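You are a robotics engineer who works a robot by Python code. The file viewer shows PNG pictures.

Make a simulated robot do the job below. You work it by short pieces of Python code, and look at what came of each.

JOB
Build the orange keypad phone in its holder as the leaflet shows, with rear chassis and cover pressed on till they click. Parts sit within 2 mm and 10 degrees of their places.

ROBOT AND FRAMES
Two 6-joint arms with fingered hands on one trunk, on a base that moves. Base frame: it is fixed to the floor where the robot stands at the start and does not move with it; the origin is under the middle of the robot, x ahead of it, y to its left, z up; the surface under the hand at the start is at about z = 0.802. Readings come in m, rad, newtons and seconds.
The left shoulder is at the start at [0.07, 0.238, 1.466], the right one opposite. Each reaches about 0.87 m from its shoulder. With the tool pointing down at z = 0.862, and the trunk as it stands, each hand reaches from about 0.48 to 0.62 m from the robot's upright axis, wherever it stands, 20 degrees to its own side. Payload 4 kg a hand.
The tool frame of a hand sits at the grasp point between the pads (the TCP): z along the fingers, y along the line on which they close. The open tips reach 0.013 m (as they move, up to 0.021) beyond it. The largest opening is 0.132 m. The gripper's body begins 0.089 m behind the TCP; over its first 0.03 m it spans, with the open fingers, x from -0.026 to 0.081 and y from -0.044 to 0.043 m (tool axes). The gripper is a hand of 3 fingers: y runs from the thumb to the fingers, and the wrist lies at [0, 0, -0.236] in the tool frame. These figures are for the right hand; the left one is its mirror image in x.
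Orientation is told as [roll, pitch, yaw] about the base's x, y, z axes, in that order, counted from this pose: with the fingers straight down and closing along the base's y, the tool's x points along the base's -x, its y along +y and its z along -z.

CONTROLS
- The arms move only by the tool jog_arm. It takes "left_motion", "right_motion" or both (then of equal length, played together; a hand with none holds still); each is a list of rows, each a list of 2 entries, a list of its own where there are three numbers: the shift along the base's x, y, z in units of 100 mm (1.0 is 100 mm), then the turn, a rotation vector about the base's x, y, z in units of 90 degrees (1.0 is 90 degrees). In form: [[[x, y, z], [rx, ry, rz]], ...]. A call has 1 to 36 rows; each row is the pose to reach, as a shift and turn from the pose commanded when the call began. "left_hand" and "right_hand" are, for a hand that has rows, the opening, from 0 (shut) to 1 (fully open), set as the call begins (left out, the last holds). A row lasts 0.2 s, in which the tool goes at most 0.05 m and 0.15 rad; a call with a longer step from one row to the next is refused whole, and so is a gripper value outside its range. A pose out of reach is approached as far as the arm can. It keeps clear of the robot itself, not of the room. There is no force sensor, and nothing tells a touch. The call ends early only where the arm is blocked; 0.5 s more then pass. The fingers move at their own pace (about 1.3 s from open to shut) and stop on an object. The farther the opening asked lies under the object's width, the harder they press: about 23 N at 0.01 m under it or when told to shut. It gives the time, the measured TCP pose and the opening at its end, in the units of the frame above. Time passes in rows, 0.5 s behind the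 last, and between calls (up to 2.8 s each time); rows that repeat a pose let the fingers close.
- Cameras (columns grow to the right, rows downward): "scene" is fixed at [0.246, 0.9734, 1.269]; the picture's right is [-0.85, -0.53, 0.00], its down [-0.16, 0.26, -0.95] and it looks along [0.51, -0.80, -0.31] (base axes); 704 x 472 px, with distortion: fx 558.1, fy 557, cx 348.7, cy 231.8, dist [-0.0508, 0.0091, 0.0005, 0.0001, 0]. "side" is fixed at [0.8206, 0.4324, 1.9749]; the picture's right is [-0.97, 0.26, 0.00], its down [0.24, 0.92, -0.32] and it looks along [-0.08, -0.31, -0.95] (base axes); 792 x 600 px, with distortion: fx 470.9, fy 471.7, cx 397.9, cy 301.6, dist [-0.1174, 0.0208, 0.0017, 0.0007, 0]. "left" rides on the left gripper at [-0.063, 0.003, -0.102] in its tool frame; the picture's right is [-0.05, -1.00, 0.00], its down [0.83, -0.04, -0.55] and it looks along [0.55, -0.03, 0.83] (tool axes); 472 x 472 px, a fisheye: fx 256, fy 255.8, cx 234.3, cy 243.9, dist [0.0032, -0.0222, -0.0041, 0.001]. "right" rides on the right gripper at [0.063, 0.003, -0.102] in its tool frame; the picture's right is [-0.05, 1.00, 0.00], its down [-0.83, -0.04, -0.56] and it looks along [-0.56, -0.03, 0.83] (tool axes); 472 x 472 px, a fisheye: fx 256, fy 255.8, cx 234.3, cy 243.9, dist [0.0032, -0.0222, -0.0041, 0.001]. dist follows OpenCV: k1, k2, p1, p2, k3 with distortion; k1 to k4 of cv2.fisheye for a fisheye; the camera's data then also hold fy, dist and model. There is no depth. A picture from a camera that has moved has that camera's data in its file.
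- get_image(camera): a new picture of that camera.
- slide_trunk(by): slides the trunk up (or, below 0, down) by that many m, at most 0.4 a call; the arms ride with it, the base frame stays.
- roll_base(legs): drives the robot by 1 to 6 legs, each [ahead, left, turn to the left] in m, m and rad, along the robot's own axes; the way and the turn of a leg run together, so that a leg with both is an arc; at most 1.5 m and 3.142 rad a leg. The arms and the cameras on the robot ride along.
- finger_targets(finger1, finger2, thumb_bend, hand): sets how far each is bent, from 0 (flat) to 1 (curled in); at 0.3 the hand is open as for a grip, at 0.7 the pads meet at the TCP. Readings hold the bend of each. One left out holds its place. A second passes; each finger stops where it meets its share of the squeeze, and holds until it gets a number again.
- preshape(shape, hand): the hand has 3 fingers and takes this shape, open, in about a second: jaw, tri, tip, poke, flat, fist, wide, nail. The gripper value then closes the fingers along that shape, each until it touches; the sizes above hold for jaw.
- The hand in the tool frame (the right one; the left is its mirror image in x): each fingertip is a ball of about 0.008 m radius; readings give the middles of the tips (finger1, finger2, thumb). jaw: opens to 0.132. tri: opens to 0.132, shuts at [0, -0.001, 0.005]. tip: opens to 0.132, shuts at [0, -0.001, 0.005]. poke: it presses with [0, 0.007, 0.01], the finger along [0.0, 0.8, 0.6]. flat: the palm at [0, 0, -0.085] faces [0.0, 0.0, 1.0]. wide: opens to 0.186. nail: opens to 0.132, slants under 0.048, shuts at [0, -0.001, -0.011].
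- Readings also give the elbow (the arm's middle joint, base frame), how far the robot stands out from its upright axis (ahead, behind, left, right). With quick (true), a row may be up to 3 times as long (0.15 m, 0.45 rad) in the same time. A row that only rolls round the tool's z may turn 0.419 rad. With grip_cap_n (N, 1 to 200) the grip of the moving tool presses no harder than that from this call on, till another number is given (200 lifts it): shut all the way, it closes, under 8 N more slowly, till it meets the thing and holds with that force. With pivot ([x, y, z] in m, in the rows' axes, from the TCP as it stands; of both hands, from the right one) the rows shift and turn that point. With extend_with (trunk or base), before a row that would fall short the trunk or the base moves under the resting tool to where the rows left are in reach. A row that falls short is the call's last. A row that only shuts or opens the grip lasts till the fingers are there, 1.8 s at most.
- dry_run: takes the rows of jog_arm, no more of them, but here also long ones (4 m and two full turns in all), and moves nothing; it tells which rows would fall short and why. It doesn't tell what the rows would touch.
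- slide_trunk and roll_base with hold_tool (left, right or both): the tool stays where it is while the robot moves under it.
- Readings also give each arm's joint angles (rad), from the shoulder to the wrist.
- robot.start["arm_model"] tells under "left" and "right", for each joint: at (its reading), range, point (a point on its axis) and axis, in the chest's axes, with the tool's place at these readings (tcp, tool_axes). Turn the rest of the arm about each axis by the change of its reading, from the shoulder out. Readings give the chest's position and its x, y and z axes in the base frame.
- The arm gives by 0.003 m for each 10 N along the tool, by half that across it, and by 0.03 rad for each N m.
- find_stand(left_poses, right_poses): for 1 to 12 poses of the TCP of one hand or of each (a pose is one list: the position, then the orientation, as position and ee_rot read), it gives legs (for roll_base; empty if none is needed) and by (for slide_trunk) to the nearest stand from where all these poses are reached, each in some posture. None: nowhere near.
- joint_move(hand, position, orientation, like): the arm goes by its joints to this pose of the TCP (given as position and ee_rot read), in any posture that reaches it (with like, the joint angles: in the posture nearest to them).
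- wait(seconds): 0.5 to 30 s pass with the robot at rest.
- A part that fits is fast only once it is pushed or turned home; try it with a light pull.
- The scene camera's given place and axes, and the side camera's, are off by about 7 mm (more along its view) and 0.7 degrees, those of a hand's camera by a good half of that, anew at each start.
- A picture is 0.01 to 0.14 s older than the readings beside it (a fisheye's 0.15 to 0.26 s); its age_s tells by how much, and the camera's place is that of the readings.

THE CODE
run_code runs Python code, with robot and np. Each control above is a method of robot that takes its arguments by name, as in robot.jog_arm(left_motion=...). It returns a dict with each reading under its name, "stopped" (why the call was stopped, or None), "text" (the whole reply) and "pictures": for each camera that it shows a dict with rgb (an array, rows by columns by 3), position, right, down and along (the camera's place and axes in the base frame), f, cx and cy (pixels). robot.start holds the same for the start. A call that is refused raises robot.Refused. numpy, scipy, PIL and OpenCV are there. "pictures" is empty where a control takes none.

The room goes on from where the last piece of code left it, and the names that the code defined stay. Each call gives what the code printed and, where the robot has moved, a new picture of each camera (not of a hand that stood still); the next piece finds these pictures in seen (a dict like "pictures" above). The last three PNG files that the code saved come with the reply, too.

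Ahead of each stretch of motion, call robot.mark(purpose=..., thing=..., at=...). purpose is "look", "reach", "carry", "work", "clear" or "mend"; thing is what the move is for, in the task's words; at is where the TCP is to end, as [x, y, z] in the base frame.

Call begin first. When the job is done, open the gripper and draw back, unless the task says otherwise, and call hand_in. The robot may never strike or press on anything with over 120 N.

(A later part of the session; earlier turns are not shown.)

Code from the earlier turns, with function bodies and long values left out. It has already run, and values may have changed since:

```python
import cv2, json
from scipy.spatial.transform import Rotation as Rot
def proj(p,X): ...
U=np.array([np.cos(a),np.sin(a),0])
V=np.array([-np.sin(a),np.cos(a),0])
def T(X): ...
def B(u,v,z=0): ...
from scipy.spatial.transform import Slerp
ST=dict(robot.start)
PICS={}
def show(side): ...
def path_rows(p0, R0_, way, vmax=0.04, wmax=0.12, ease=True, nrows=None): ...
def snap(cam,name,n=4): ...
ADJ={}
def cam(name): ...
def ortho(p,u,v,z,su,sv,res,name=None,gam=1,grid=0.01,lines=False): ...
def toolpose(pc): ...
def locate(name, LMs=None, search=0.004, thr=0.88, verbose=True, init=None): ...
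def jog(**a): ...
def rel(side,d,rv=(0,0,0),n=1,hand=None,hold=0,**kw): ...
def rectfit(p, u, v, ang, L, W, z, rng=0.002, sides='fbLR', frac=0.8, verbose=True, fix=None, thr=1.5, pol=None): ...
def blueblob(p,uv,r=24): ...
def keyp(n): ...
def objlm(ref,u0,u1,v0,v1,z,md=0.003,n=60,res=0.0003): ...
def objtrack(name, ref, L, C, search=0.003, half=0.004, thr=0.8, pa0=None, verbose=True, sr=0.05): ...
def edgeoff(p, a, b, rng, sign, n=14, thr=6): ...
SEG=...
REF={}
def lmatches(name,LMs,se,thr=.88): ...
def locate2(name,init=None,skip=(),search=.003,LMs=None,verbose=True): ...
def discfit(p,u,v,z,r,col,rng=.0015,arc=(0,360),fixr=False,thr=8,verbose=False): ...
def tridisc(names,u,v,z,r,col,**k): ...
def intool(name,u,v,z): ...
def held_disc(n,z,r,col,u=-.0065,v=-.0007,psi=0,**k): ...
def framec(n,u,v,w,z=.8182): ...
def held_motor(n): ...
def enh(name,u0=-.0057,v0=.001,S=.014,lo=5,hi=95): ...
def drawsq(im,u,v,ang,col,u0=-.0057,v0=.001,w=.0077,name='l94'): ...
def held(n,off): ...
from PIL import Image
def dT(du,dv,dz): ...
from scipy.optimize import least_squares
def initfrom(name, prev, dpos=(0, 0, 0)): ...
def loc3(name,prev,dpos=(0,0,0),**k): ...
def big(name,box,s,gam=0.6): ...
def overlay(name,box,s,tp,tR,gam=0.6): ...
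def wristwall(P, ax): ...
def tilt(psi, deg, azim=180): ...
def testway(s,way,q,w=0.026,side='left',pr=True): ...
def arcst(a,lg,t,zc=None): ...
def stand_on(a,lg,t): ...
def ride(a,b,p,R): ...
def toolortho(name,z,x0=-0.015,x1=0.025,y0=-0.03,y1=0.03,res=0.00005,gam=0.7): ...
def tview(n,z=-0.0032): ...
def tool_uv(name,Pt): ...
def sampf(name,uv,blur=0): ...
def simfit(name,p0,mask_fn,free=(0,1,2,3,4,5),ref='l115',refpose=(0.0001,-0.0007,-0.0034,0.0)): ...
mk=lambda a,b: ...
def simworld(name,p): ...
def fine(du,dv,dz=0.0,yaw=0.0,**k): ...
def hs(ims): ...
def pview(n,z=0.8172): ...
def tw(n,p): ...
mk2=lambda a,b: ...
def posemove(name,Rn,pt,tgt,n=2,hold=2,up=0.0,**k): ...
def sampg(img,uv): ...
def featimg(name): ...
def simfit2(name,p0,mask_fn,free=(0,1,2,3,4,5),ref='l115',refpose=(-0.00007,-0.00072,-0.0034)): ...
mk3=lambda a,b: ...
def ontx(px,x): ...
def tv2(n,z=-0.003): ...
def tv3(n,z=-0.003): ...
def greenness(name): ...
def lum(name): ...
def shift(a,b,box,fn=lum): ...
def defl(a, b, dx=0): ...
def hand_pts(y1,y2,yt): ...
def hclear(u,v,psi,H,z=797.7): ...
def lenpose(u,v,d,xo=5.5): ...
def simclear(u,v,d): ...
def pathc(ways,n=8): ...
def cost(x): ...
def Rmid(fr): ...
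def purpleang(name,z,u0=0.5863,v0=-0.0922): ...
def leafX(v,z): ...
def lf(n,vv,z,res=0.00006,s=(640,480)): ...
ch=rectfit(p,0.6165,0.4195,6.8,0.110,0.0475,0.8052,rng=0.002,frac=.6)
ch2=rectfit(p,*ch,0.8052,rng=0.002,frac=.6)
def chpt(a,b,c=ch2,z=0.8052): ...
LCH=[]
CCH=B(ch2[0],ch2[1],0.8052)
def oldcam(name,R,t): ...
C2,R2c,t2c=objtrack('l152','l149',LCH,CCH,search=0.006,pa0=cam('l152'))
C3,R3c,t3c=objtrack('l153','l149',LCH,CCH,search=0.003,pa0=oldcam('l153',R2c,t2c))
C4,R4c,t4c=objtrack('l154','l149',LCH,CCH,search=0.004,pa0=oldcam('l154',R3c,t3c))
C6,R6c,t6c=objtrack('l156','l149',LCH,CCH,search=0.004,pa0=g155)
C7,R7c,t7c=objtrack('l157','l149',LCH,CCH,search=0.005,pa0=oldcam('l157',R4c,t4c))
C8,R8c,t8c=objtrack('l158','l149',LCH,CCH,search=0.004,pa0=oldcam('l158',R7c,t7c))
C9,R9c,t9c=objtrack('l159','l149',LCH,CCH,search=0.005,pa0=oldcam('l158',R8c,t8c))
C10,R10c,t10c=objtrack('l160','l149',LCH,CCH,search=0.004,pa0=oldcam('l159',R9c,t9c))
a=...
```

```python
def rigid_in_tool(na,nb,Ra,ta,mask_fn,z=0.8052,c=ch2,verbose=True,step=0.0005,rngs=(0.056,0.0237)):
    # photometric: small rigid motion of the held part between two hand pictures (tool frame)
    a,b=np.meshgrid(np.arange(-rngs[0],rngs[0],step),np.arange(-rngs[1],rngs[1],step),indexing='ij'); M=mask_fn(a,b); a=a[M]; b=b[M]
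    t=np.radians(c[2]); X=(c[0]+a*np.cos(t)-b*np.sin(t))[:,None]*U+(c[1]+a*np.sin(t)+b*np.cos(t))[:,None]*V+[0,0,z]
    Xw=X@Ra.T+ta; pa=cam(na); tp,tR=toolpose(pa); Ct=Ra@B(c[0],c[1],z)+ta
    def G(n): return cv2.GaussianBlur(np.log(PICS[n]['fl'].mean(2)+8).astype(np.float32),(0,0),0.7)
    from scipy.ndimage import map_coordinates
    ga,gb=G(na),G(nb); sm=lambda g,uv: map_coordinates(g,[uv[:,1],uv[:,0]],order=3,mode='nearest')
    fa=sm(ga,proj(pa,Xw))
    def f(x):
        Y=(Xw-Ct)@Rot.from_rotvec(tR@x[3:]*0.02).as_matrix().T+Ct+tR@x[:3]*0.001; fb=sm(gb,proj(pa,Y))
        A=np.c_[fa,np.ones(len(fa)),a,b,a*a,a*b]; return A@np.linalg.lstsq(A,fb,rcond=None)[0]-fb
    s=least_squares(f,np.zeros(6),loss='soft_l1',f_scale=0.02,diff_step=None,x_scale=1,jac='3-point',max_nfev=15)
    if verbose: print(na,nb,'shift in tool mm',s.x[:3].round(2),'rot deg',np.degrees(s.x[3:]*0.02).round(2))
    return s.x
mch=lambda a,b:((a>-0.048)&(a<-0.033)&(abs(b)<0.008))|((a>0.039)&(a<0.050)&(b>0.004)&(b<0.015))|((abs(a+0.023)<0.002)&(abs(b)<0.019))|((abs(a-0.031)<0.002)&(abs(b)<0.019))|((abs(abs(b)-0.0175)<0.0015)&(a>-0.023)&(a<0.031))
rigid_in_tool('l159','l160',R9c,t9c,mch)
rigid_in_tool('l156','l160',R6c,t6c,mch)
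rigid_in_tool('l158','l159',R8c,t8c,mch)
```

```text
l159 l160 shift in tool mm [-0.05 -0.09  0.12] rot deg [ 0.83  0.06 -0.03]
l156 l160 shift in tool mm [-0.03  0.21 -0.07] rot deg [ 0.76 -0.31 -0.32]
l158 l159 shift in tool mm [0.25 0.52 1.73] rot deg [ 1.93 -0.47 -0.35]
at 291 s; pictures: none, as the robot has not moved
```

```python
for k,(a,b,sg) in SEG.items(): print(k,np.round(np.array(a)*1e3,2),np.round(np.array(b)*1e3,2),sg,round(REF[k]*1e3,2))
for n in ['l147','l144']:
    rectfit(cam(n),0.5713,-0.09315,0,0.1138,0.0496,0.8172,rng=0.0012,frac=.75)
Image.fromarray(np.hstack([ortho(cam('l147'),0.5713,-0.09315,0.8172,0.13,0.07,0.00013,gam=0.6)])).save('a.png')
print([n for n in PICS if n.startswith('l') and n in ADJ and np.linalg.norm(T(cam(n)['position'])[:2]-[0.571,-0.093])<0.12])
```

```text
h_far [639.5 -66.  810.4] [ 639.5 -120.   810.4] [-1. -0. -0.] -0.07
h_near [ 503.5 -120.   810.4] [503.5 -66.  810.4] [-1. -0. -0.] 0.88
h_L1 [585.  -57.5 810.4] [632.  -57.5 810.4] [-1. -0. -0.] 0.35
h_L2 [510.  -57.5 810.4] [560.  -57.5 810.4] [-1. -0. -0.] 0.7
h_R1 [ 632.  -128.7  810.4] [ 585.  -128.7  810.4] [-1. -0. -0.] 0.88
h_R2 [ 560.  -128.7  810.4] [ 510.  -128.7  810.4] [-1. -0. -0.] 0.67
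p_far [628.3 -78.  816.8] [ 628.3 -108.   816.8] [0. 0. 1.] -0.24
p_near [ 514.5 -108.   816.8] [514.5 -78.  816.8] [0. 0. 1.] 0.1
p_L1 [585.  -68.6 816.8] [620.  -68.6 816.8] [0. 0. 1.] 0.23
p_L2 [523.  -68.6 816.8] [560.  -68.6 816.8] [0. 0. 1.] 0.45
p_R1 [ 620.  -117.7  816.8] [ 585.  -117.7  816.8] [0. 0. 1.] 0.38
p_R2 [ 560.  -117.7  816.8] [ 523.  -117.7  816.8] [0. 0. 1.] 0.16
rect u 571.10 v -93.59 ang 0.15 L 112.95 W 49.40 {'f': 10, 'b': 18, 'L': 25, 'R': 3}
rect u 571.22 v -93.50 ang 0.16 L 113.11 W 49.38 {'f': 13, 'b': 15, 'L': 25, 'R': 5}
['l47', 'l48', 'l49', 'l50', 'l51', 'l52', 'l53', 'l61', 'l62', 'l63', 'l64', 'l65', 'l70', 'l71', 'l72', 'l73', 'l74', 'l79', 'l80', 'l81', 'l87', 'l88', 'l89', 'l90', 'l95', 'l96', 'l97', 'l98', 'l99', 'l100', 'l101', 'l101b', 'l102', 'l103', 'l113', 'l113b', 'l118', 'l119', 'l120', 'l121', 'l122', 'l123', 'l124', 'l125', 'l126', 'l127', 'l128', 'l144', 'l145', 'l146', 'l147']
at 291 s; pictures: a.png
```

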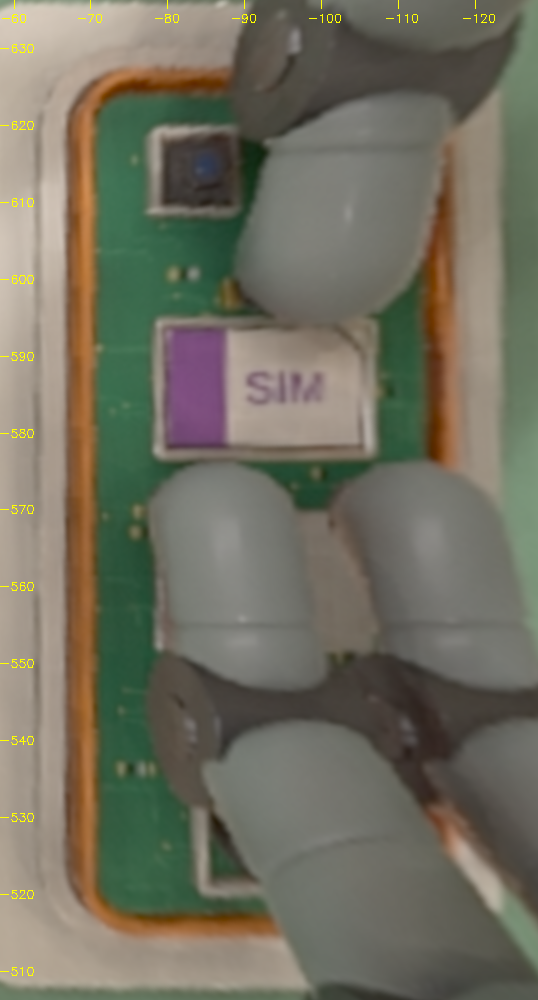

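```python
tp,tR=toolpose(cam('l160')); Tm=np.array([U,V,[0,0,1.]])
CH_ANG=6.8; HY=-0.2
Rgoal=Rot.from_rotvec([0,0,np.radians(HY-CH_ANG)]).as_matrix()     # chassis pose wanted, relative to its first lying pose
dR=Rgoal@R10c.T; print(np.degrees(Tm@Rot.from_matrix(dR).as_rotvec()))
Rf=dR@tR; pin=(C10-tp)@tR
pf=B(0.5713,-0.09315,0.8290)-Rf@pin; print(T(pf))
def Rm(fr): return Slerp([0,1],Rot.from_matrix(np.array([tR,Rf])))(fr).as_matrix()
way=[(B(0.613,0.395,0.818),Rm(.1)),(B(0.592,0.15,0.824),Rm(.6)),(B(0.574,-0.04,0.828),Rm(.95)),(pf,Rf)]
rows=path_rows(tp,tR,way,vmax=0.046); rows+=[rows[-1]]*2; print(len(rows))
r=jog(left_motion=rows); show('left'); print(r['stopped'])
print({k:ST[k] for k in ST if 'left' in k and ('tip' in k or 'bend' in k)})
snap('left','l161',n=6); locate('l161',search=0.006); 
C11,R11c,t11c=objtrack('l161','l149',LCH,CCH,search=0.004,pa0=oldcam('l160',R10c,t10c))
rigid_in_tool('l160','l161',R10c,t10c,lambda a,b:((a>-0.048)&(a<-0.033)&(abs(b)<0.008)))
a=cv2.resize(PICS['l161']['rgb'][70:350,130:350],None,fx=3.5,fy=3.5,interpolation=cv2.INTER_LANCZOS4); Image.fromarray((255*(a/255)**.6).astype(np.uint8)).save('a.png')
```

```text
[-1.8821 -0.5523 -6.7041]
[ 0.5725 -0.0927  0.8254]
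15
left pos [ 0.5144 -0.2736  0.8238] T [ 0.5751 -0.0932  0.8238] rpy [  2.2   0.5 160.2] w 0.039 q [-0.028, 0.026, 0.0, 1.456, 0.049, -1.396, -0.895] base [0.0959, -0.0485, -1.028] chest 1.4558 t 295.1
None
{'left_bend': [0.62, 0.62, 0.46], 'left_fingertips': [[-0.0118, 0.0283, -0.0105], [0.0117, 0.0273, -0.0102], [0.0002, -0.0274, -0.0122]]}
l161 n 30 med 0.41 adj [-0.0037  0.0005  0.0027 -0.0029  0.0005 -0.0007] tool T [ 0.5749 -0.0958  0.8231] rpy [  2.15   0.42 160.17]
l161 n 16 med 0.13 centre [573.8  -96.01 825.76] rot(u,v,z) [ 0.   -0.69 -7.54] in tool [-1.08  0.3  -2.64]
l160 l161 shift in tool mm [-0.12 -0.33  0.49] rot deg [-0.18 -0.42  0.22]
at 295 s; pictures: scene, left, side, a.png
```

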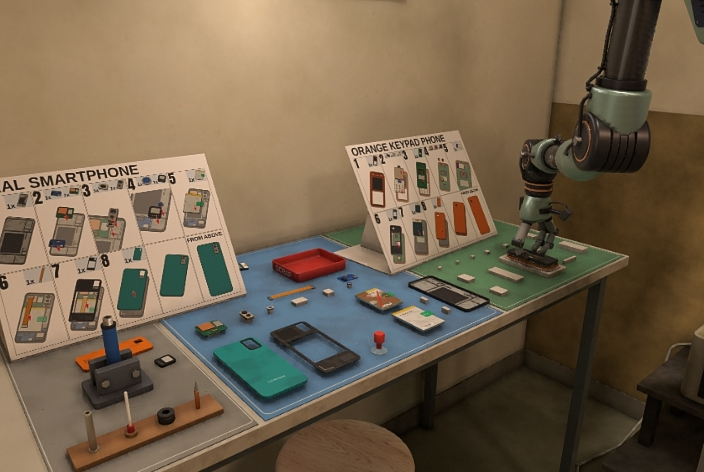

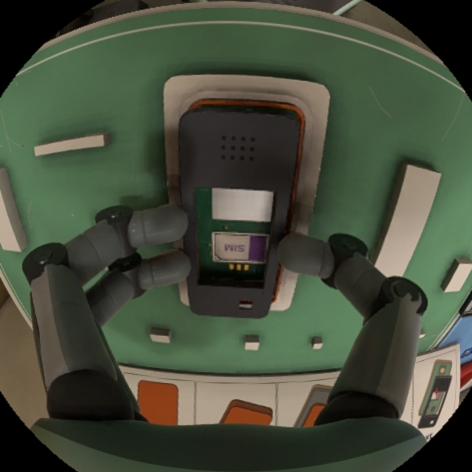

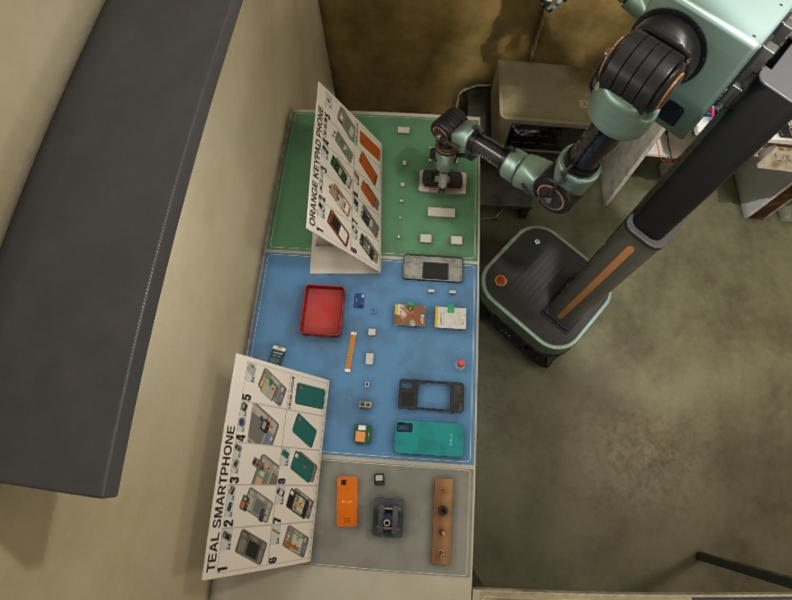

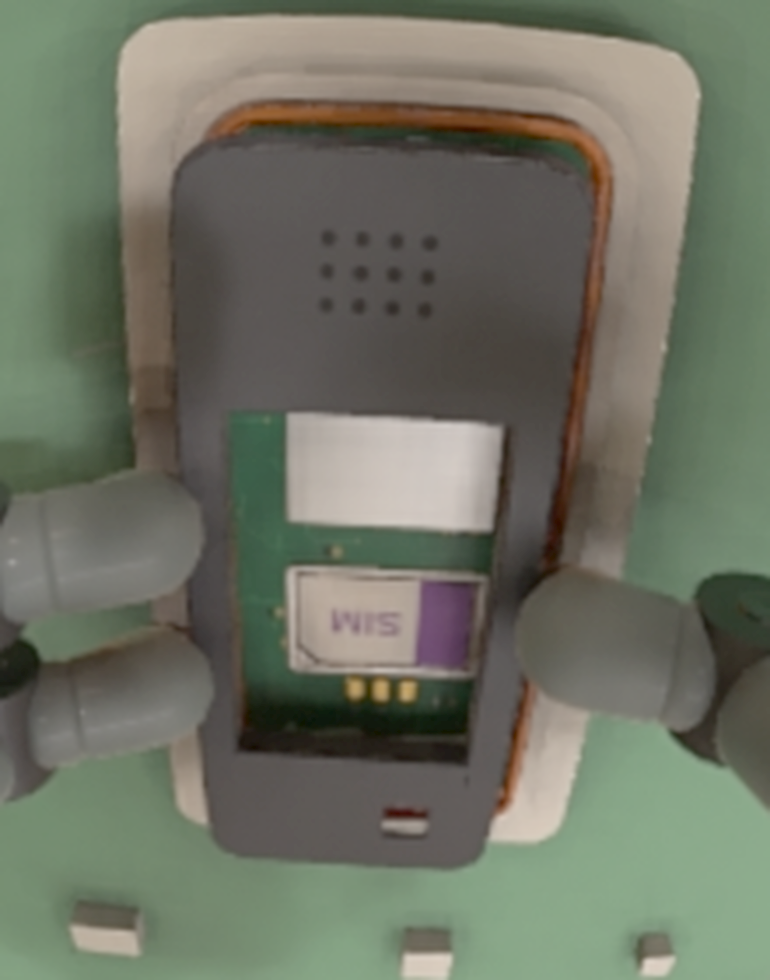

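```python
locate2('l161',skip=('p_far','p_R1','p_R2','h_far','h_R1'))
C11,R11c,t11c=objtrack('l161','l149',LCH,CCH,search=0.002,pa0=oldcam('l161',R11c,t11c),thr=0.7)
def chmove(name,C,Rc,ztop,n=2,hold=2,level=1.0,off=(0,0),**k):
    tp,tR=toolpose(cam(name)); rvv=Rot.from_matrix(Rgoal@Rc.T).as_rotvec(); rvv[:2]*=level
    return posemove(name,Rot.from_rotvec(rvv).as_matrix()@tR,(C-tp)@tR*1000,B(0.5713+off[0],-0.09315+off[1],ztop),n=n,hold=hold,**k)
d=chmove('l161',C11,R11c,C11[2]-0.0015,level=0.6)
snap('left','l162',n=6); ADJ['l162']=ADJ['l161'].copy(); locate('l162',search=0.003); locate2('l162',skip=('p_far','p_R1','p_R2','h_far','p_L1','p_L2'))
C12,R12c,t12c=objtrack('l162','l149',LCH,CCH,search=0.002,pa0=oldcam('l161',R11c,t11c),thr=0.7)
a=cv2.resize(PICS['l162']['rgb'][70:350,130:350],None,fx=3.5,fy=3.5,interpolation=cv2.INTER_LANCZOS4); Image.fromarray((255*(a/255)**.6).astype(np.uint8)).save('a.png')
```

```text
h_near -0.40  h_L1 0.09  h_L2 -0.01  h_R2 0.01  p_near 0.66  p_L1 0.12  p_L2 0.08  
 l161 pts 29 adj [-0.0038  0.0006  0.0026 -0.0041  0.0005 -0.0007] tool T [574.86 -95.9  823.23] rp [2.15 0.35] psi 178.97
l161 n 20 med 0.13 centre [573.73 -96.1  825.95] rot(u,v,z) [-0.18 -0.52 -7.58] in tool [-1.11  0.32 -2.72]
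shift [-2.45  2.97 -1.51] turn [0.13 0.31 0.58]
left pos [ 0.5131 -0.2686  0.8224] T [ 0.5723 -0.0889  0.8224] rpy [  1.7   0.1 161. ] w 0.039 q [-0.037, 0.03, 0.0, 1.464, 0.052, -1.405, -0.883] base [0.0959, -0.0485, -1.028] chest 1.4558 t 296.0
l162 n 36 med 0.47 adj [-0.0039 -0.0007  0.0022  0.0052  0.0003  0.0002] tool T [ 0.5719 -0.092   0.8222] rpy [  1.7    0.46 160.94]
h_near -0.04  h_L1 0.03  h_L2 -0.12  h_R1 0.03  h_R2 0.02  
 l162 pts 33 adj [-0.0034 -0.0001  0.0017  0.0009  0.0022 -0.0003] tool T [571.72 -91.74 822.72] rp [1.79 0.22] psi 179.65
l162 n 20 med 0.11 centre [570.49 -92.02 825.82] rot(u,v,z) [ 0.42 -0.06 -6.91] in tool [-1.22  0.38 -3.1 ]
at 296 s; pictures: scene, left, side, a.png
```

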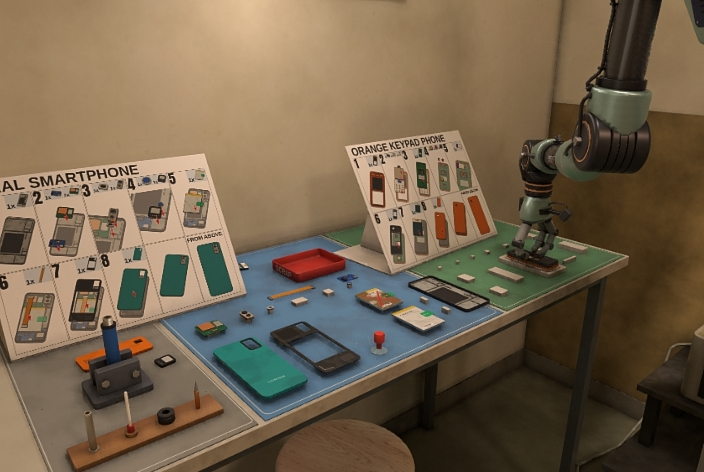

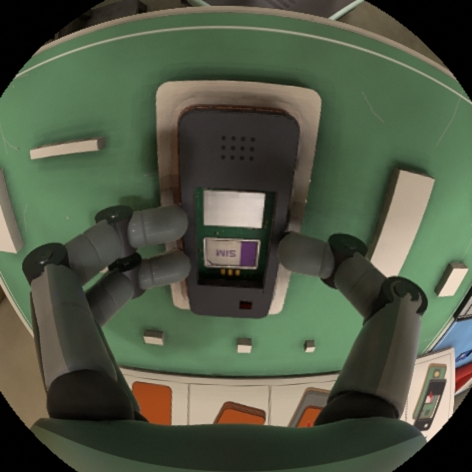

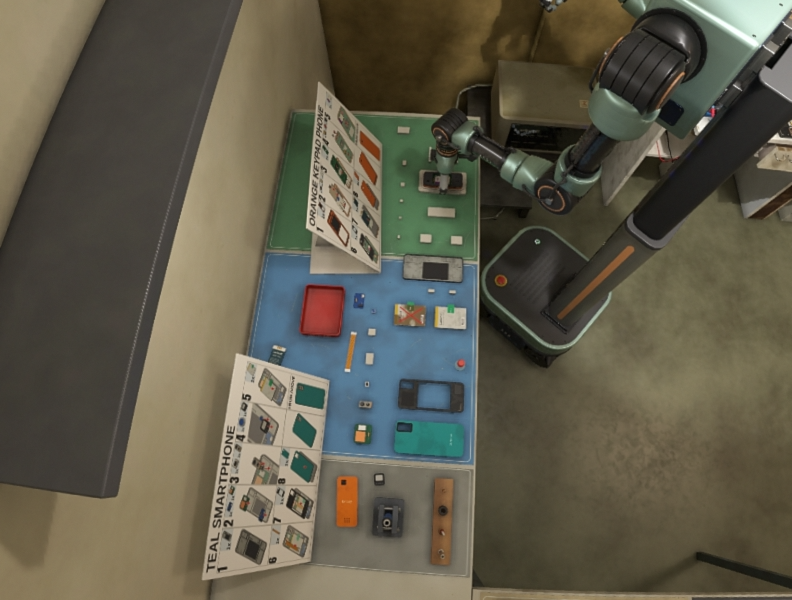

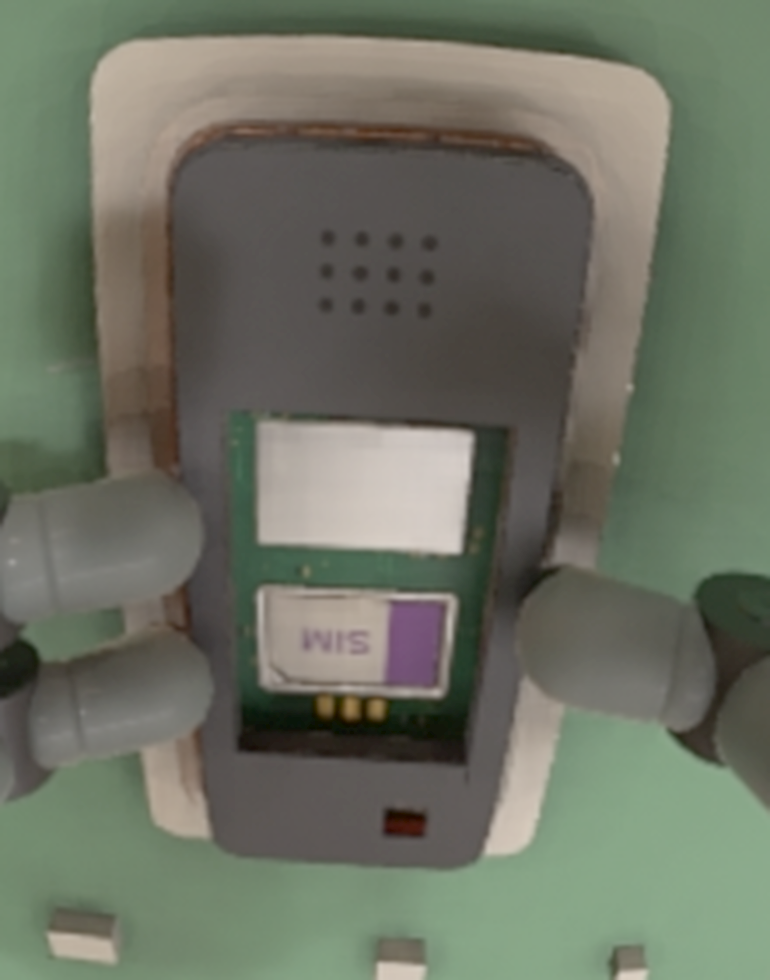

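```python
d=chmove('l162',C12,R12c,0.8235,level=0.0,n=2,hold=3)
snap('left','l163',n=8); ADJ['l163']=ADJ['l162'].copy(); locate2('l163',skip=('p_far','p_R1','p_R2','h_far','p_L1','p_L2'))
C13,R13c,t13c=objtrack('l163','l149',LCH,CCH,search=0.002,pa0=oldcam('l162',R12c,t12c),thr=0.7)
a=ortho(cam('l163'),0.565,-0.09315,C13[2],0.13,0.08,0.00013,gam=0.55,name='a.png')
```

```text
shift [ 0.81 -1.13 -2.32] turn [-0.   -0.   -0.09]
left pos [ 0.5138 -0.2692  0.8229] T [ 0.5731 -0.0893  0.8229] rpy [  1.7   0.1 161. ] w 0.039 q [-0.033, 0.031, 0.0, 1.457, 0.054, -1.401, -0.883] base [0.0959, -0.0485, -1.028] chest 1.4558 t 297.1
h_near -0.07  h_L1 0.03  h_L2 -0.15  h_R1 -0.02  h_R2 0.03  
 l163 pts 35 adj [-0.0025 -0.0001  0.0028 -0.0008  0.0011 -0.0002] tool T [572.4  -92.11 821.8 ] rp [1.77 0.25] psi 179.65
l163 n 21 med 0.10 centre [571.21 -92.37 824.71] rot(u,v,z) [ 0.56 -0.25 -6.9 ] in tool [-1.18  0.36 -2.91]
at 297 s; pictures: scene, side, a.png
```

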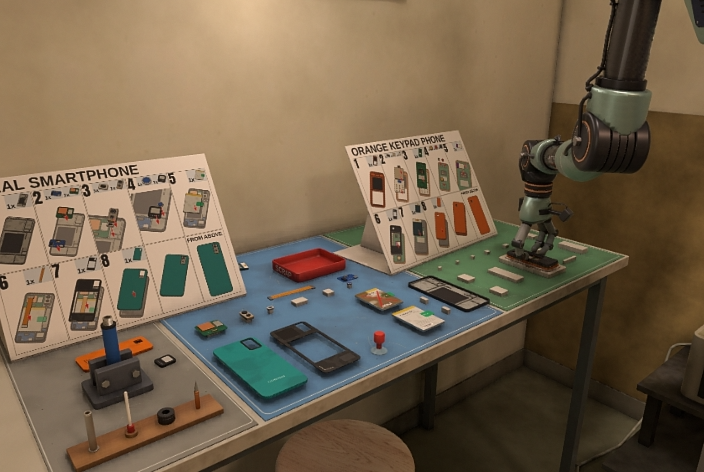

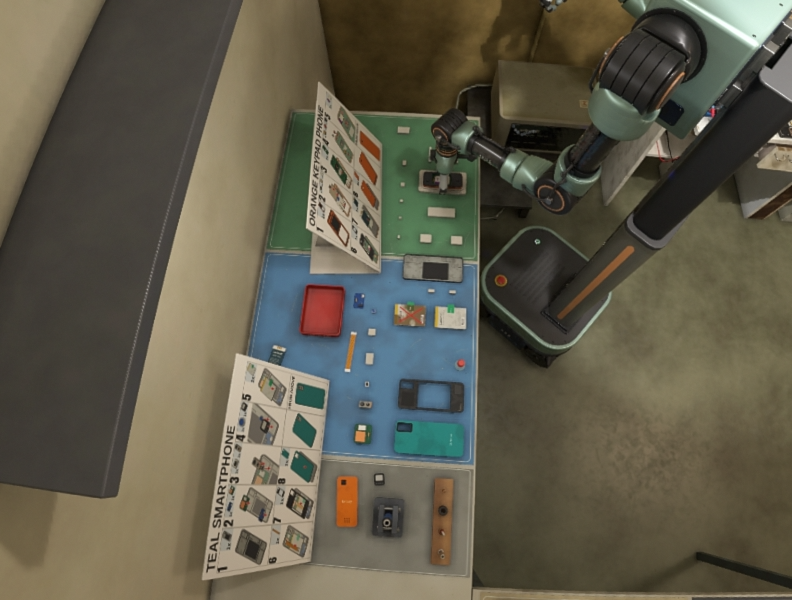

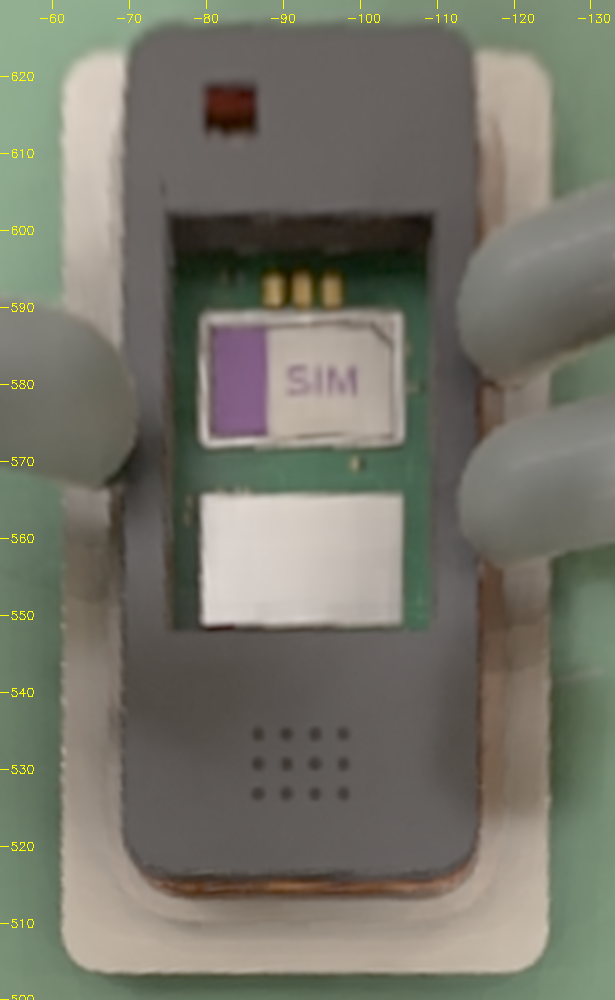

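```python
d=dT(0.0,-0.0007,-0.0022)
r=rel('left',d,n=2,hold=3)
snap('left','l164',n=8); ADJ['l164']=ADJ['l163'].copy(); locate2('l164',skip=('p_far','p_R1','p_R2','h_far','p_L1','p_L2'))
C14,R14c,t14c=objtrack('l164','l149',LCH,CCH,search=0.002,pa0=oldcam('l163',R13c,t13c),thr=0.7)
a=ortho(cam('l164'),0.565,-0.09315,C14[2],0.13,0.08,0.00013,gam=0.55,name='a.png')
```

```text
left pos [ 0.5137 -0.2698  0.8204] T [ 0.5732 -0.0899  0.8204] rpy [  1.7   0.1 161. ] w 0.0391 q [-0.03, 0.03, 0.0, 1.447, 0.051, -1.395, -0.883] base [0.0959, -0.0485, -1.028] chest 1.4559 t 298.2
h_near -0.03  h_L1 0.03  h_L2 -0.16  h_R1 0.00  h_R2 0.01  
 l164 pts 35 adj [-0.0044 -0.0006  0.003   0.0003  0.0014  0.    ] tool T [572.55 -92.86 819.97] rp [1.79 0.29] psi 179.64
l164 n 20 med 0.09 centre [571.28 -92.97 823.33] rot(u,v,z) [ 0.52 -0.24 -6.88] in tool [-1.25  0.22 -3.36]
at 298 s; pictures: scene, side, a.png
```

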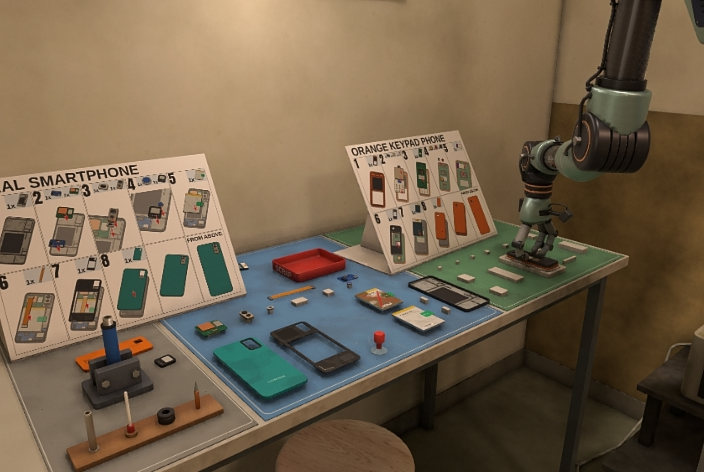

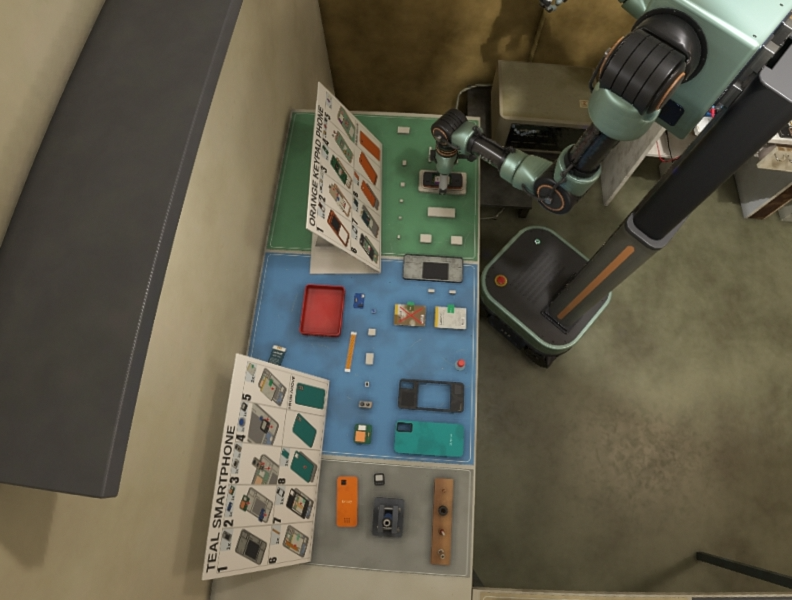

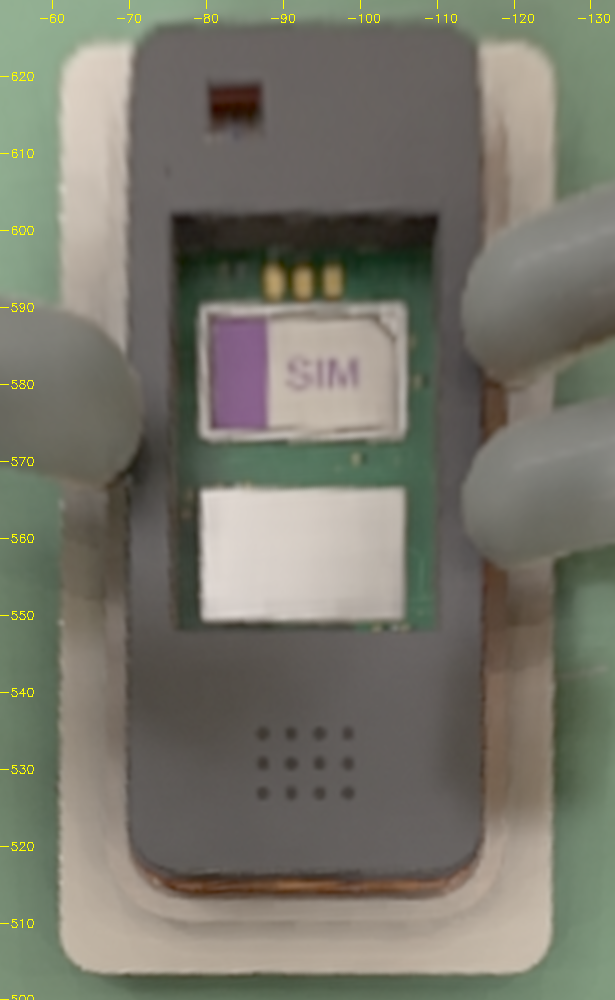

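```python
r=rel('left',[0,0,-0.002],n=2,hold=3)
print({k:ST[k] for k in ST if 'left' in k and ('tip' in k or 'bend' in k)})
SK=('p_far','p_R1','p_R2','h_far','p_L1','p_L2')
snap('left','l165',n=8); ADJ['l165']=ADJ['l164'].copy(); locate2('l165',skip=SK)
C15,R15c,t15c=objtrack('l165','l149',LCH,CCH,search=0.002,pa0=oldcam('l165',R14c,t14c),thr=0.7)
a=ortho(cam('l165'),0.565,-0.09315,C15[2],0.13,0.08,0.00013,gam=0.55,name='a.png')
```

```text
left pos [ 0.5132 -0.2705  0.82  ] T [ 0.573  -0.0907  0.82  ] rpy [  1.7   0.1 161. ] w 0.0393 q [-0.028, 0.028, 0.0, 1.442, 0.051, -1.391, -0.885] base [0.0959, -0.0485, -1.028] chest 1.4577 t 299.3
{'left_bend': [0.62, 0.63, 0.46], 'left_fingertips': [[-0.0119, 0.0271, -0.0111], [0.0126, 0.0262, -0.0111], [0.0002, -0.0274, -0.0122]]}
h_near -0.04  h_L1 0.00  h_L2 -0.12  h_R1 -0.06  h_R2 -0.00  
 l165 pts 35 adj [-0.0032 -0.001   0.0017 -0.0001  0.0009 -0.0008] tool T [572.06 -93.05 818.74] rp [1.78 0.22] psi 179.65
l165 n 17 med 0.11 centre [570.84 -93.08 822.42] rot(u,v,z) [ 1.33 -0.66 -6.91] in tool [-1.2   0.15 -3.68]
at 299 s; pictures: scene, side, a.png
```

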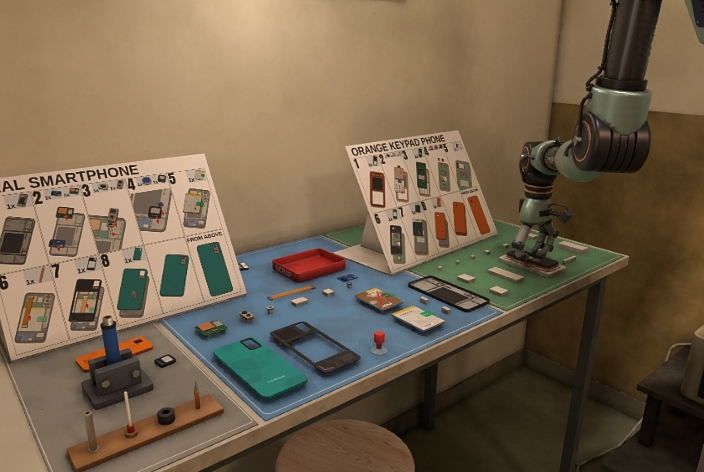

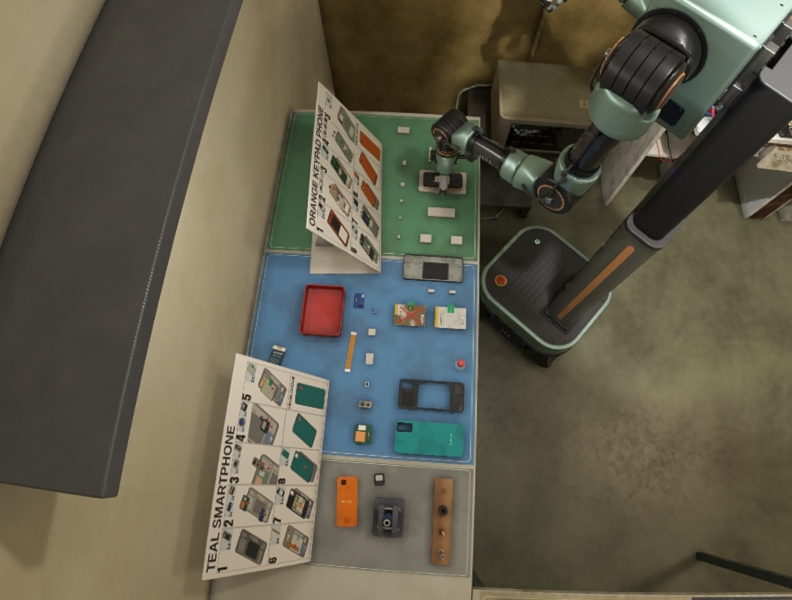

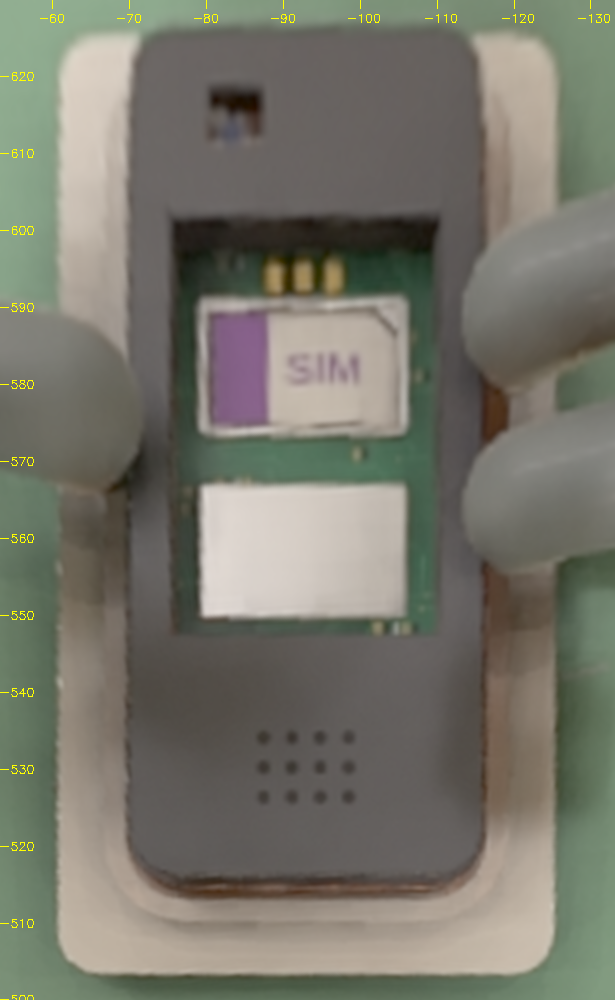

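```python
from scipy.ndimage import map_coordinates
def lum(name,ch=None,s=0.5):
    im=PICS[name]['fl']; g=im.mean(2) if ch is None else im@np.array(ch,float)
    return cv2.GaussianBlur(g.astype(np.float32),(0,0),s)
def edge1(name,c,nrm,half,z,sign,rng=0.0015,g=None,n=21):
    # mean position of a straight edge through c (T, 2-vector) with normal nrm; returns offset along nrm and the mean pixel
    p=cam(name); g=lum(name) if g is None else g; nrm=np.array(nrm,float); t=np.array([-nrm[1],nrm[0]]); o=0
    for it in range(2):
        r=o+np.linspace(-rng,rng,61); G=np.array(c)+t*np.linspace(-half,half,n)[:,None,None]+r[None,:,None]*nrm
        X=G[...,:1]*U+G[...,1:]*V+[0,0,z]; uv=proj(p,X.reshape(-1,3)); I=map_coordinates(g,[uv[:,1],uv[:,0]],order=3).reshape(n,61).mean(0)
        d=np.maximum(sign*np.gradient(I),0); k=d.argmax(); w=np.maximum(d-0.5*d[k],0); lo=k; hi=k
        while lo>0 and w[lo-1]>0: lo-=1
        while hi<60 and w[hi+1]>0: hi+=1
        o=(w[lo:hi+1]*r[lo:hi+1]).sum()/w[lo:hi+1].sum()
    return o
def dots(name,c,ang,z,a0=-0.0406):
    p=cam(name); g=lum(name); t=np.radians(ang); A=np.array([np.cos(t),np.sin(t)]); Bv=np.array([-A[1],A[0]]); out=[]
    for i in(-1,0,1):
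        for j in(-1.5,-.5,.5,1.5):
            q=np.array(c)+A*(a0+i*0.0039)+Bv*j*0.0037
            for it in range(3):
                d=np.stack(np.meshgrid(np.linspace(-.0016,.0016,17),np.linspace(-.0016,.0016,17)),-1).reshape(-1,2); G=q+d
                uv=proj(p,G[:,:1]*U+G[:,1:]*V+[0,0,z]); I=map_coordinates(g,[uv[:,1],uv[:,0]],order=3); w=np.maximum(np.percentile(I,45)-I,0); q=(G*w[:,None]).sum(0)/w.sum()
            out.append(q)
    return np.array(out)
def chedges(name,c,ang,z,bright=False):
    t=np.radians(ang); A=np.array([np.cos(t),np.sin(t)]); Bv=np.array([-A[1],A[0]]); c=np.array(c); R={}
    D=dots(name,c,ang,z); R['dots_a']=(D.mean(0)-c)@A; R['dots_b']=(D.mean(0)-c)@Bv
    R['wfar']=0.0310+edge1(name,c+A*0.031,A,0.013,z,+1)
    R['hfar']=0.0476+edge1(name,c+A*0.0476+Bv*0.009,A,0.002,z,+1)
    gG=lum(name,(0,1,0) if bright else(-1,1,0))
    R['wnear']=-0.0229+edge1(name,c-A*0.0229,A,0.012,z,+1,g=gG)
    R['far']=0.0558+edge1(name,c+A*0.0558,A,0.012,z,+1)
    return {k:round(v*1e3,2) for k,v in R.items()}
for n,c,an in(('l148',ch[:2],6.8),('l149',ch2[:2],6.8),('l152',T(C2)[:2],5.7),('l153',T(C3)[:2],5.7),('l157',T(C7)[:2],6.15)):
    print(n,chedges(n,c,an,0.8052,True))
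def boardrefs(name):
    R={}; R['sh_near']=0.5523+edge1(name,(0.5523,-0.093),(1,0),0.009,0.8176,+1,rng=0.002); R['sh_far']=0.5697+edge1(name,(0.5697,-0.093),(1,0),0.009,0.8176,-1,rng=0.002)
    R['pk_far']=0.5951+edge1(name,(0.5951,-0.083),(1,0),0.003,0.8172,-1); R['sh_L']=-0.0792+edge1(name,(0.561,-0.0792),(0,1),0.006,0.8176,-1,rng=.002); R['sh_R']=-0.1067+edge1(name,(0.561,-0.1067),(0,1),0.006,0.8176,+1,rng=.002)
    return {k:round(v*1e3,2) for k,v in R.items()}
for n in('l163','l164','l165'): print(n,chedges(n,(0.5713,-0.09315),-0.1,0.8224),boardrefs(n),(T(cam(n)['position'])*1e3).round(1))
```

```text
l148 {'dots_a': np.float64(-40.51), 'dots_b': np.float64(0.16), 'wfar': np.float64(31.03), 'hfar': np.float64(47.37), 'wnear': np.float64(-22.75), 'far': np.float64(55.95)}
l149 {'dots_a': np.float64(-40.56), 'dots_b': np.float64(-0.03), 'wfar': np.float64(30.98), 'hfar': np.float64(47.45), 'wnear': np.float64(-22.53), 'far': np.float64(55.93)}
l152 {'dots_a': np.float64(-40.49), 'dots_b': np.float64(0.04), 'wfar': np.float64(31.24), 'hfar': np.float64(47.9), 'wnear': np.float64(-22.57), 'far': np.float64(56.19)}
l153 {'dots_a': np.float64(-40.44), 'dots_b': np.float64(0.01), 'wfar': np.float64(31.35), 'hfar': np.float64(47.99), 'wnear': np.float64(-22.45), 'far': np.float64(56.34)}
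l157 {'dots_a': np.float64(-40.52), 'dots_b': np.float64(0.0), 'wfar': np.float64(31.13), 'hfar': np.float64(47.92), 'wnear': np.float64(-22.64), 'far': np.float64(55.94)}
l163 {'dots_a': np.float64(-40.1), 'dots_b': np.float64(0.78), 'wfar': np.float64(33.22), 'hfar': np.float64(46.46), 'wnear': np.float64(-23.28), 'far': np.float64(58.4)} {'sh_near': np.float64(551.67), 'sh_far': np.float64(569.64), 'pk_far': np.float64(595.48), 'sh_L': np.float64(-78.67), 'sh_R': np.float64(-106.46)} [509.7 -91.  923.7]
l164 {'dots_a': np.float64(-40.32), 'dots_b': np.float64(0.2), 'wfar': np.float64(31.99), 'hfar': np.float64(48.89), 'wnear': np.float64(-23.16), 'far': np.float64(57.1)} {'sh_near': np.float64(551.72), 'sh_far': np.float64(569.68), 'pk_far': np.float64(595.54), 'sh_L': np.float64(-78.73), 'sh_R': np.float64(-106.46)} [509.7 -91.7 921.8]
l165 {'dots_a': np.float64(-41.03), 'dots_b': np.float64(0.13), 'wfar': np.float64(30.64), 'hfar': np.float64(47.34), 'wnear': np.float64(-23.76), 'far': np.float64(55.54)} {'sh_near': np.float64(551.83), 'sh_far': np.float64(569.69), 'pk_far': np.float64(595.53), 'sh_L': np.float64(-78.74), 'sh_R': np.float64(-106.51)} [509.3 -91.9 920.7]
at 299 s; pictures: none, as the robot has not moved
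```

```python
TPL=dict(dots_a=-40.5,wfar=31.15,hfar=47.75,far=56.05)
def chstate(name,z0=0.8224,c=(0.5713,-0.09315)):
    E=chedges(name,c,-0.1,z0); Bd=boardrefs(name); cp=T(cam(name)['position'])*1e3; A=[];y=[]
    for k in TPL:
        A.append([1,(c[0]*1e3+TPL[k]-cp[0])/(cp[2]-z0*1e3)]); y.append(E[k]-TPL[k])
    s=np.linalg.lstsq(np.array(A),np.array(y),rcond=None)[0]
    D=dots(name,c,-0.1,z0); 
    print(name,'u %.2f v %.2f top %.2f'%(c[0]*1e3+s[0],c[1]*1e3+E['dots_b'],z0*1e3+s[1]),'res',(np.array(A)@s-y).round(2),{k:float(v) for k,v in E.items()},{k:float(v) for k,v in Bd.items()})
chstate('l164'); chstate('l165')
robot.mark(purpose='work',thing='rear chassis',at=B(0.5725,-0.093,0.817).tolist())
r=rel('left',dT(0.0007,-0.0001,-0.0015),n=2,hold=3)
print({k:ST[k] for k in ST if 'left' in k and ('tip' in k or 'bend' in k)})
snap('left','l166',n=8); ADJ['l166']=ADJ['l165'].copy(); locate2('l166',skip=SK); chstate('l166')
a=ortho(cam('l166'),0.565,-0.09315,0.8224,0.13,0.08,0.00013,gam=0.55,name='a.png')
```

```text
l164 u 571.27 v -92.95 top 823.37 res [-0.    0.04 -0.1   0.07] {'dots_a': -40.32, 'dots_b': 0.2, 'wfar': 31.99, 'hfar': 48.89, 'wnear': -23.16, 'far': 57.1} {'sh_near': 551.72, 'sh_far': 569.68, 'pk_far': 595.54, 'sh_L': -78.73, 'sh_R': -106.46}
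l165 u 570.76 v -93.02 top 822.46 res [-0.    0.02 -0.06  0.04] {'dots_a': -41.03, 'dots_b': 0.13, 'wfar': 30.64, 'hfar': 47.34, 'wnear': -23.76, 'far': 55.54} {'sh_near': 551.83, 'sh_far': 569.69, 'pk_far': 595.53, 'sh_L': -78.74, 'sh_R': -106.51}
left pos [ 0.5133 -0.2709  0.8196] T [ 0.5732 -0.091   0.8196] rpy [  1.7   0.1 161. ] w 0.0393 q [-0.024, 0.028, 0.0, 1.436, 0.052, -1.389, -0.885] base [0.0959, -0.0485, -1.028] chest 1.4562 t 300.4
{'left_bend': [0.63, 0.63, 0.45], 'left_fingertips': [[-0.0119, 0.0271, -0.0111], [0.0126, 0.0262, -0.0111], [0.0002, -0.0274, -0.0122]]}
h_near -0.01  h_L1 0.06  h_L2 -0.10  h_R1 -0.08  h_R2 -0.01  
 l166 pts 35 adj [-0.0031 -0.0011  0.0017  0.0005  0.0019 -0.001 ] tool T [572.21 -93.41 818.38] rp [1.85 0.24] psi 179.61
l166 u 570.80 v -93.23 top 822.44 res [-0.01  0.07 -0.11  0.05] {'dots_a': -40.98, 'dots_b': -0.08, 'wfar': 30.62, 'hfar': 47.41, 'wnear': -23.71, 'far': 55.55} {'sh_near': 551.86, 'sh_far': 569.71, 'pk_far': 595.59, 'sh_L': -78.92, 'sh_R': -106.73}
at 300 s; pictures: scene, side, a.png
```

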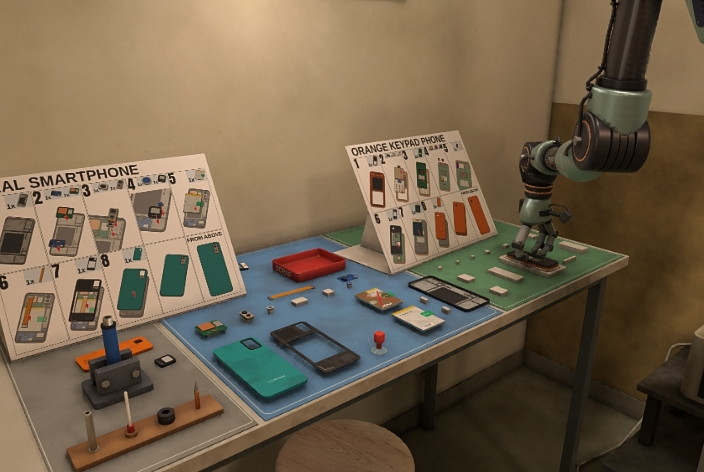

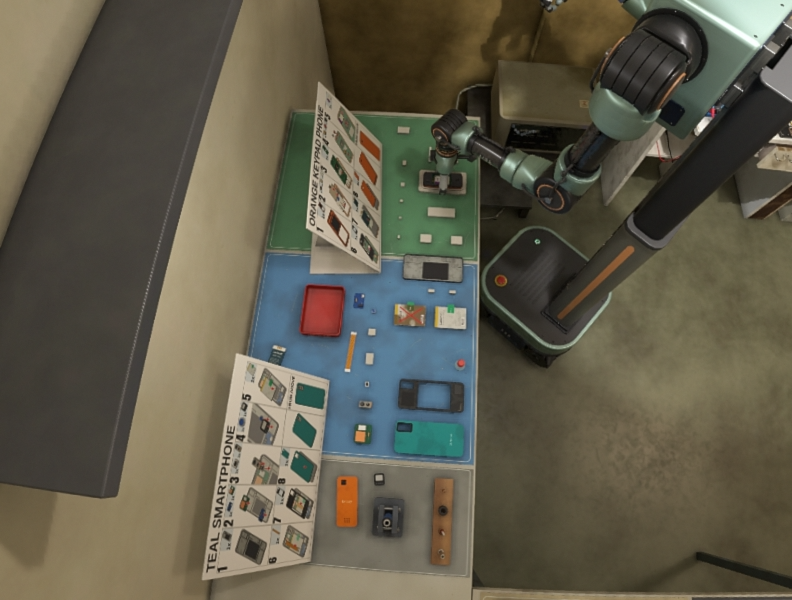

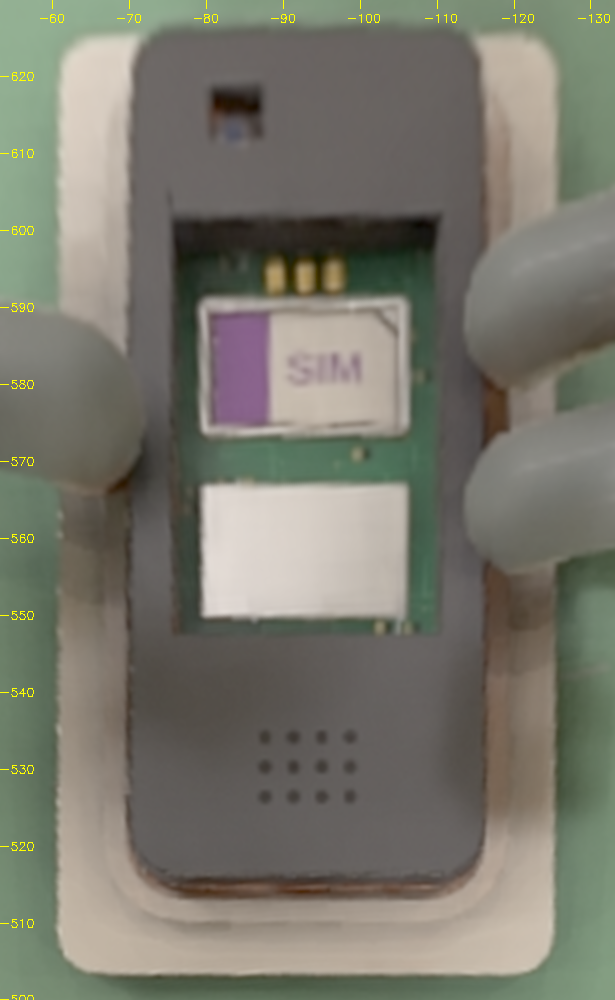

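```python
rows=[[[0,0,z],[0,0,0]] for z in (-0.015,-0.03,-0.045,-0.045,-0.045,-0.045)]
r=jog(left_motion=rows,left_hand=0.235,grip_cap_n=14); show('left'); print(r['stopped'])
print({k:ST[k] for k in ST if 'left' in k and ('tip' in k or 'bend' in k)})
snap('left','l167',n=8); ADJ['l167']=ADJ['l166'].copy(); locate2('l167',skip=SK); chstate('l167')
a=ortho(cam('l167'),0.565,-0.09315,0.8224,0.13,0.08,0.00013,gam=0.55,name='a.png')
```

```text
left pos [ 0.5126 -0.2694  0.8197] T [ 0.5721 -0.0898  0.8197] rpy [  1.6   0.1 161. ] w 0.0399 q [-0.021, 0.03, 0.0, 1.428, 0.052, -1.388, -0.885] base [0.0959, -0.0485, -1.028] chest 1.4565 t 301.7
None
{'left_bend': [0.63, 0.63, 0.46], 'left_fingertips': [[-0.0119, 0.0271, -0.0111], [0.0121, 0.0273, -0.0114], [0.0002, -0.0274, -0.0122]]}
h_near -0.02  h_L1 0.12  h_L2 -0.04  h_R1 -0.02  h_R2 -0.06  
 l167 pts 33 adj [-0.0037 -0.001   0.0034 -0.0007  0.0014  0.001 ] tool T [572.29 -93.33 818.04] rp [1.76 0.26] psi 179.65
l167 u 570.86 v -93.26 top 822.34 res [-0.01  0.04 -0.04  0.01] {'dots_a': -40.95, 'dots_b': -0.11, 'wfar': 30.61, 'hfar': 47.28, 'wnear': -23.71, 'far': 55.52} {'sh_near': 551.88, 'sh_far': 569.74, 'pk_far': 595.56, 'sh_L': -78.98, 'sh_R': -106.72}
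at 302 s; pictures: scene, side, a.png
```

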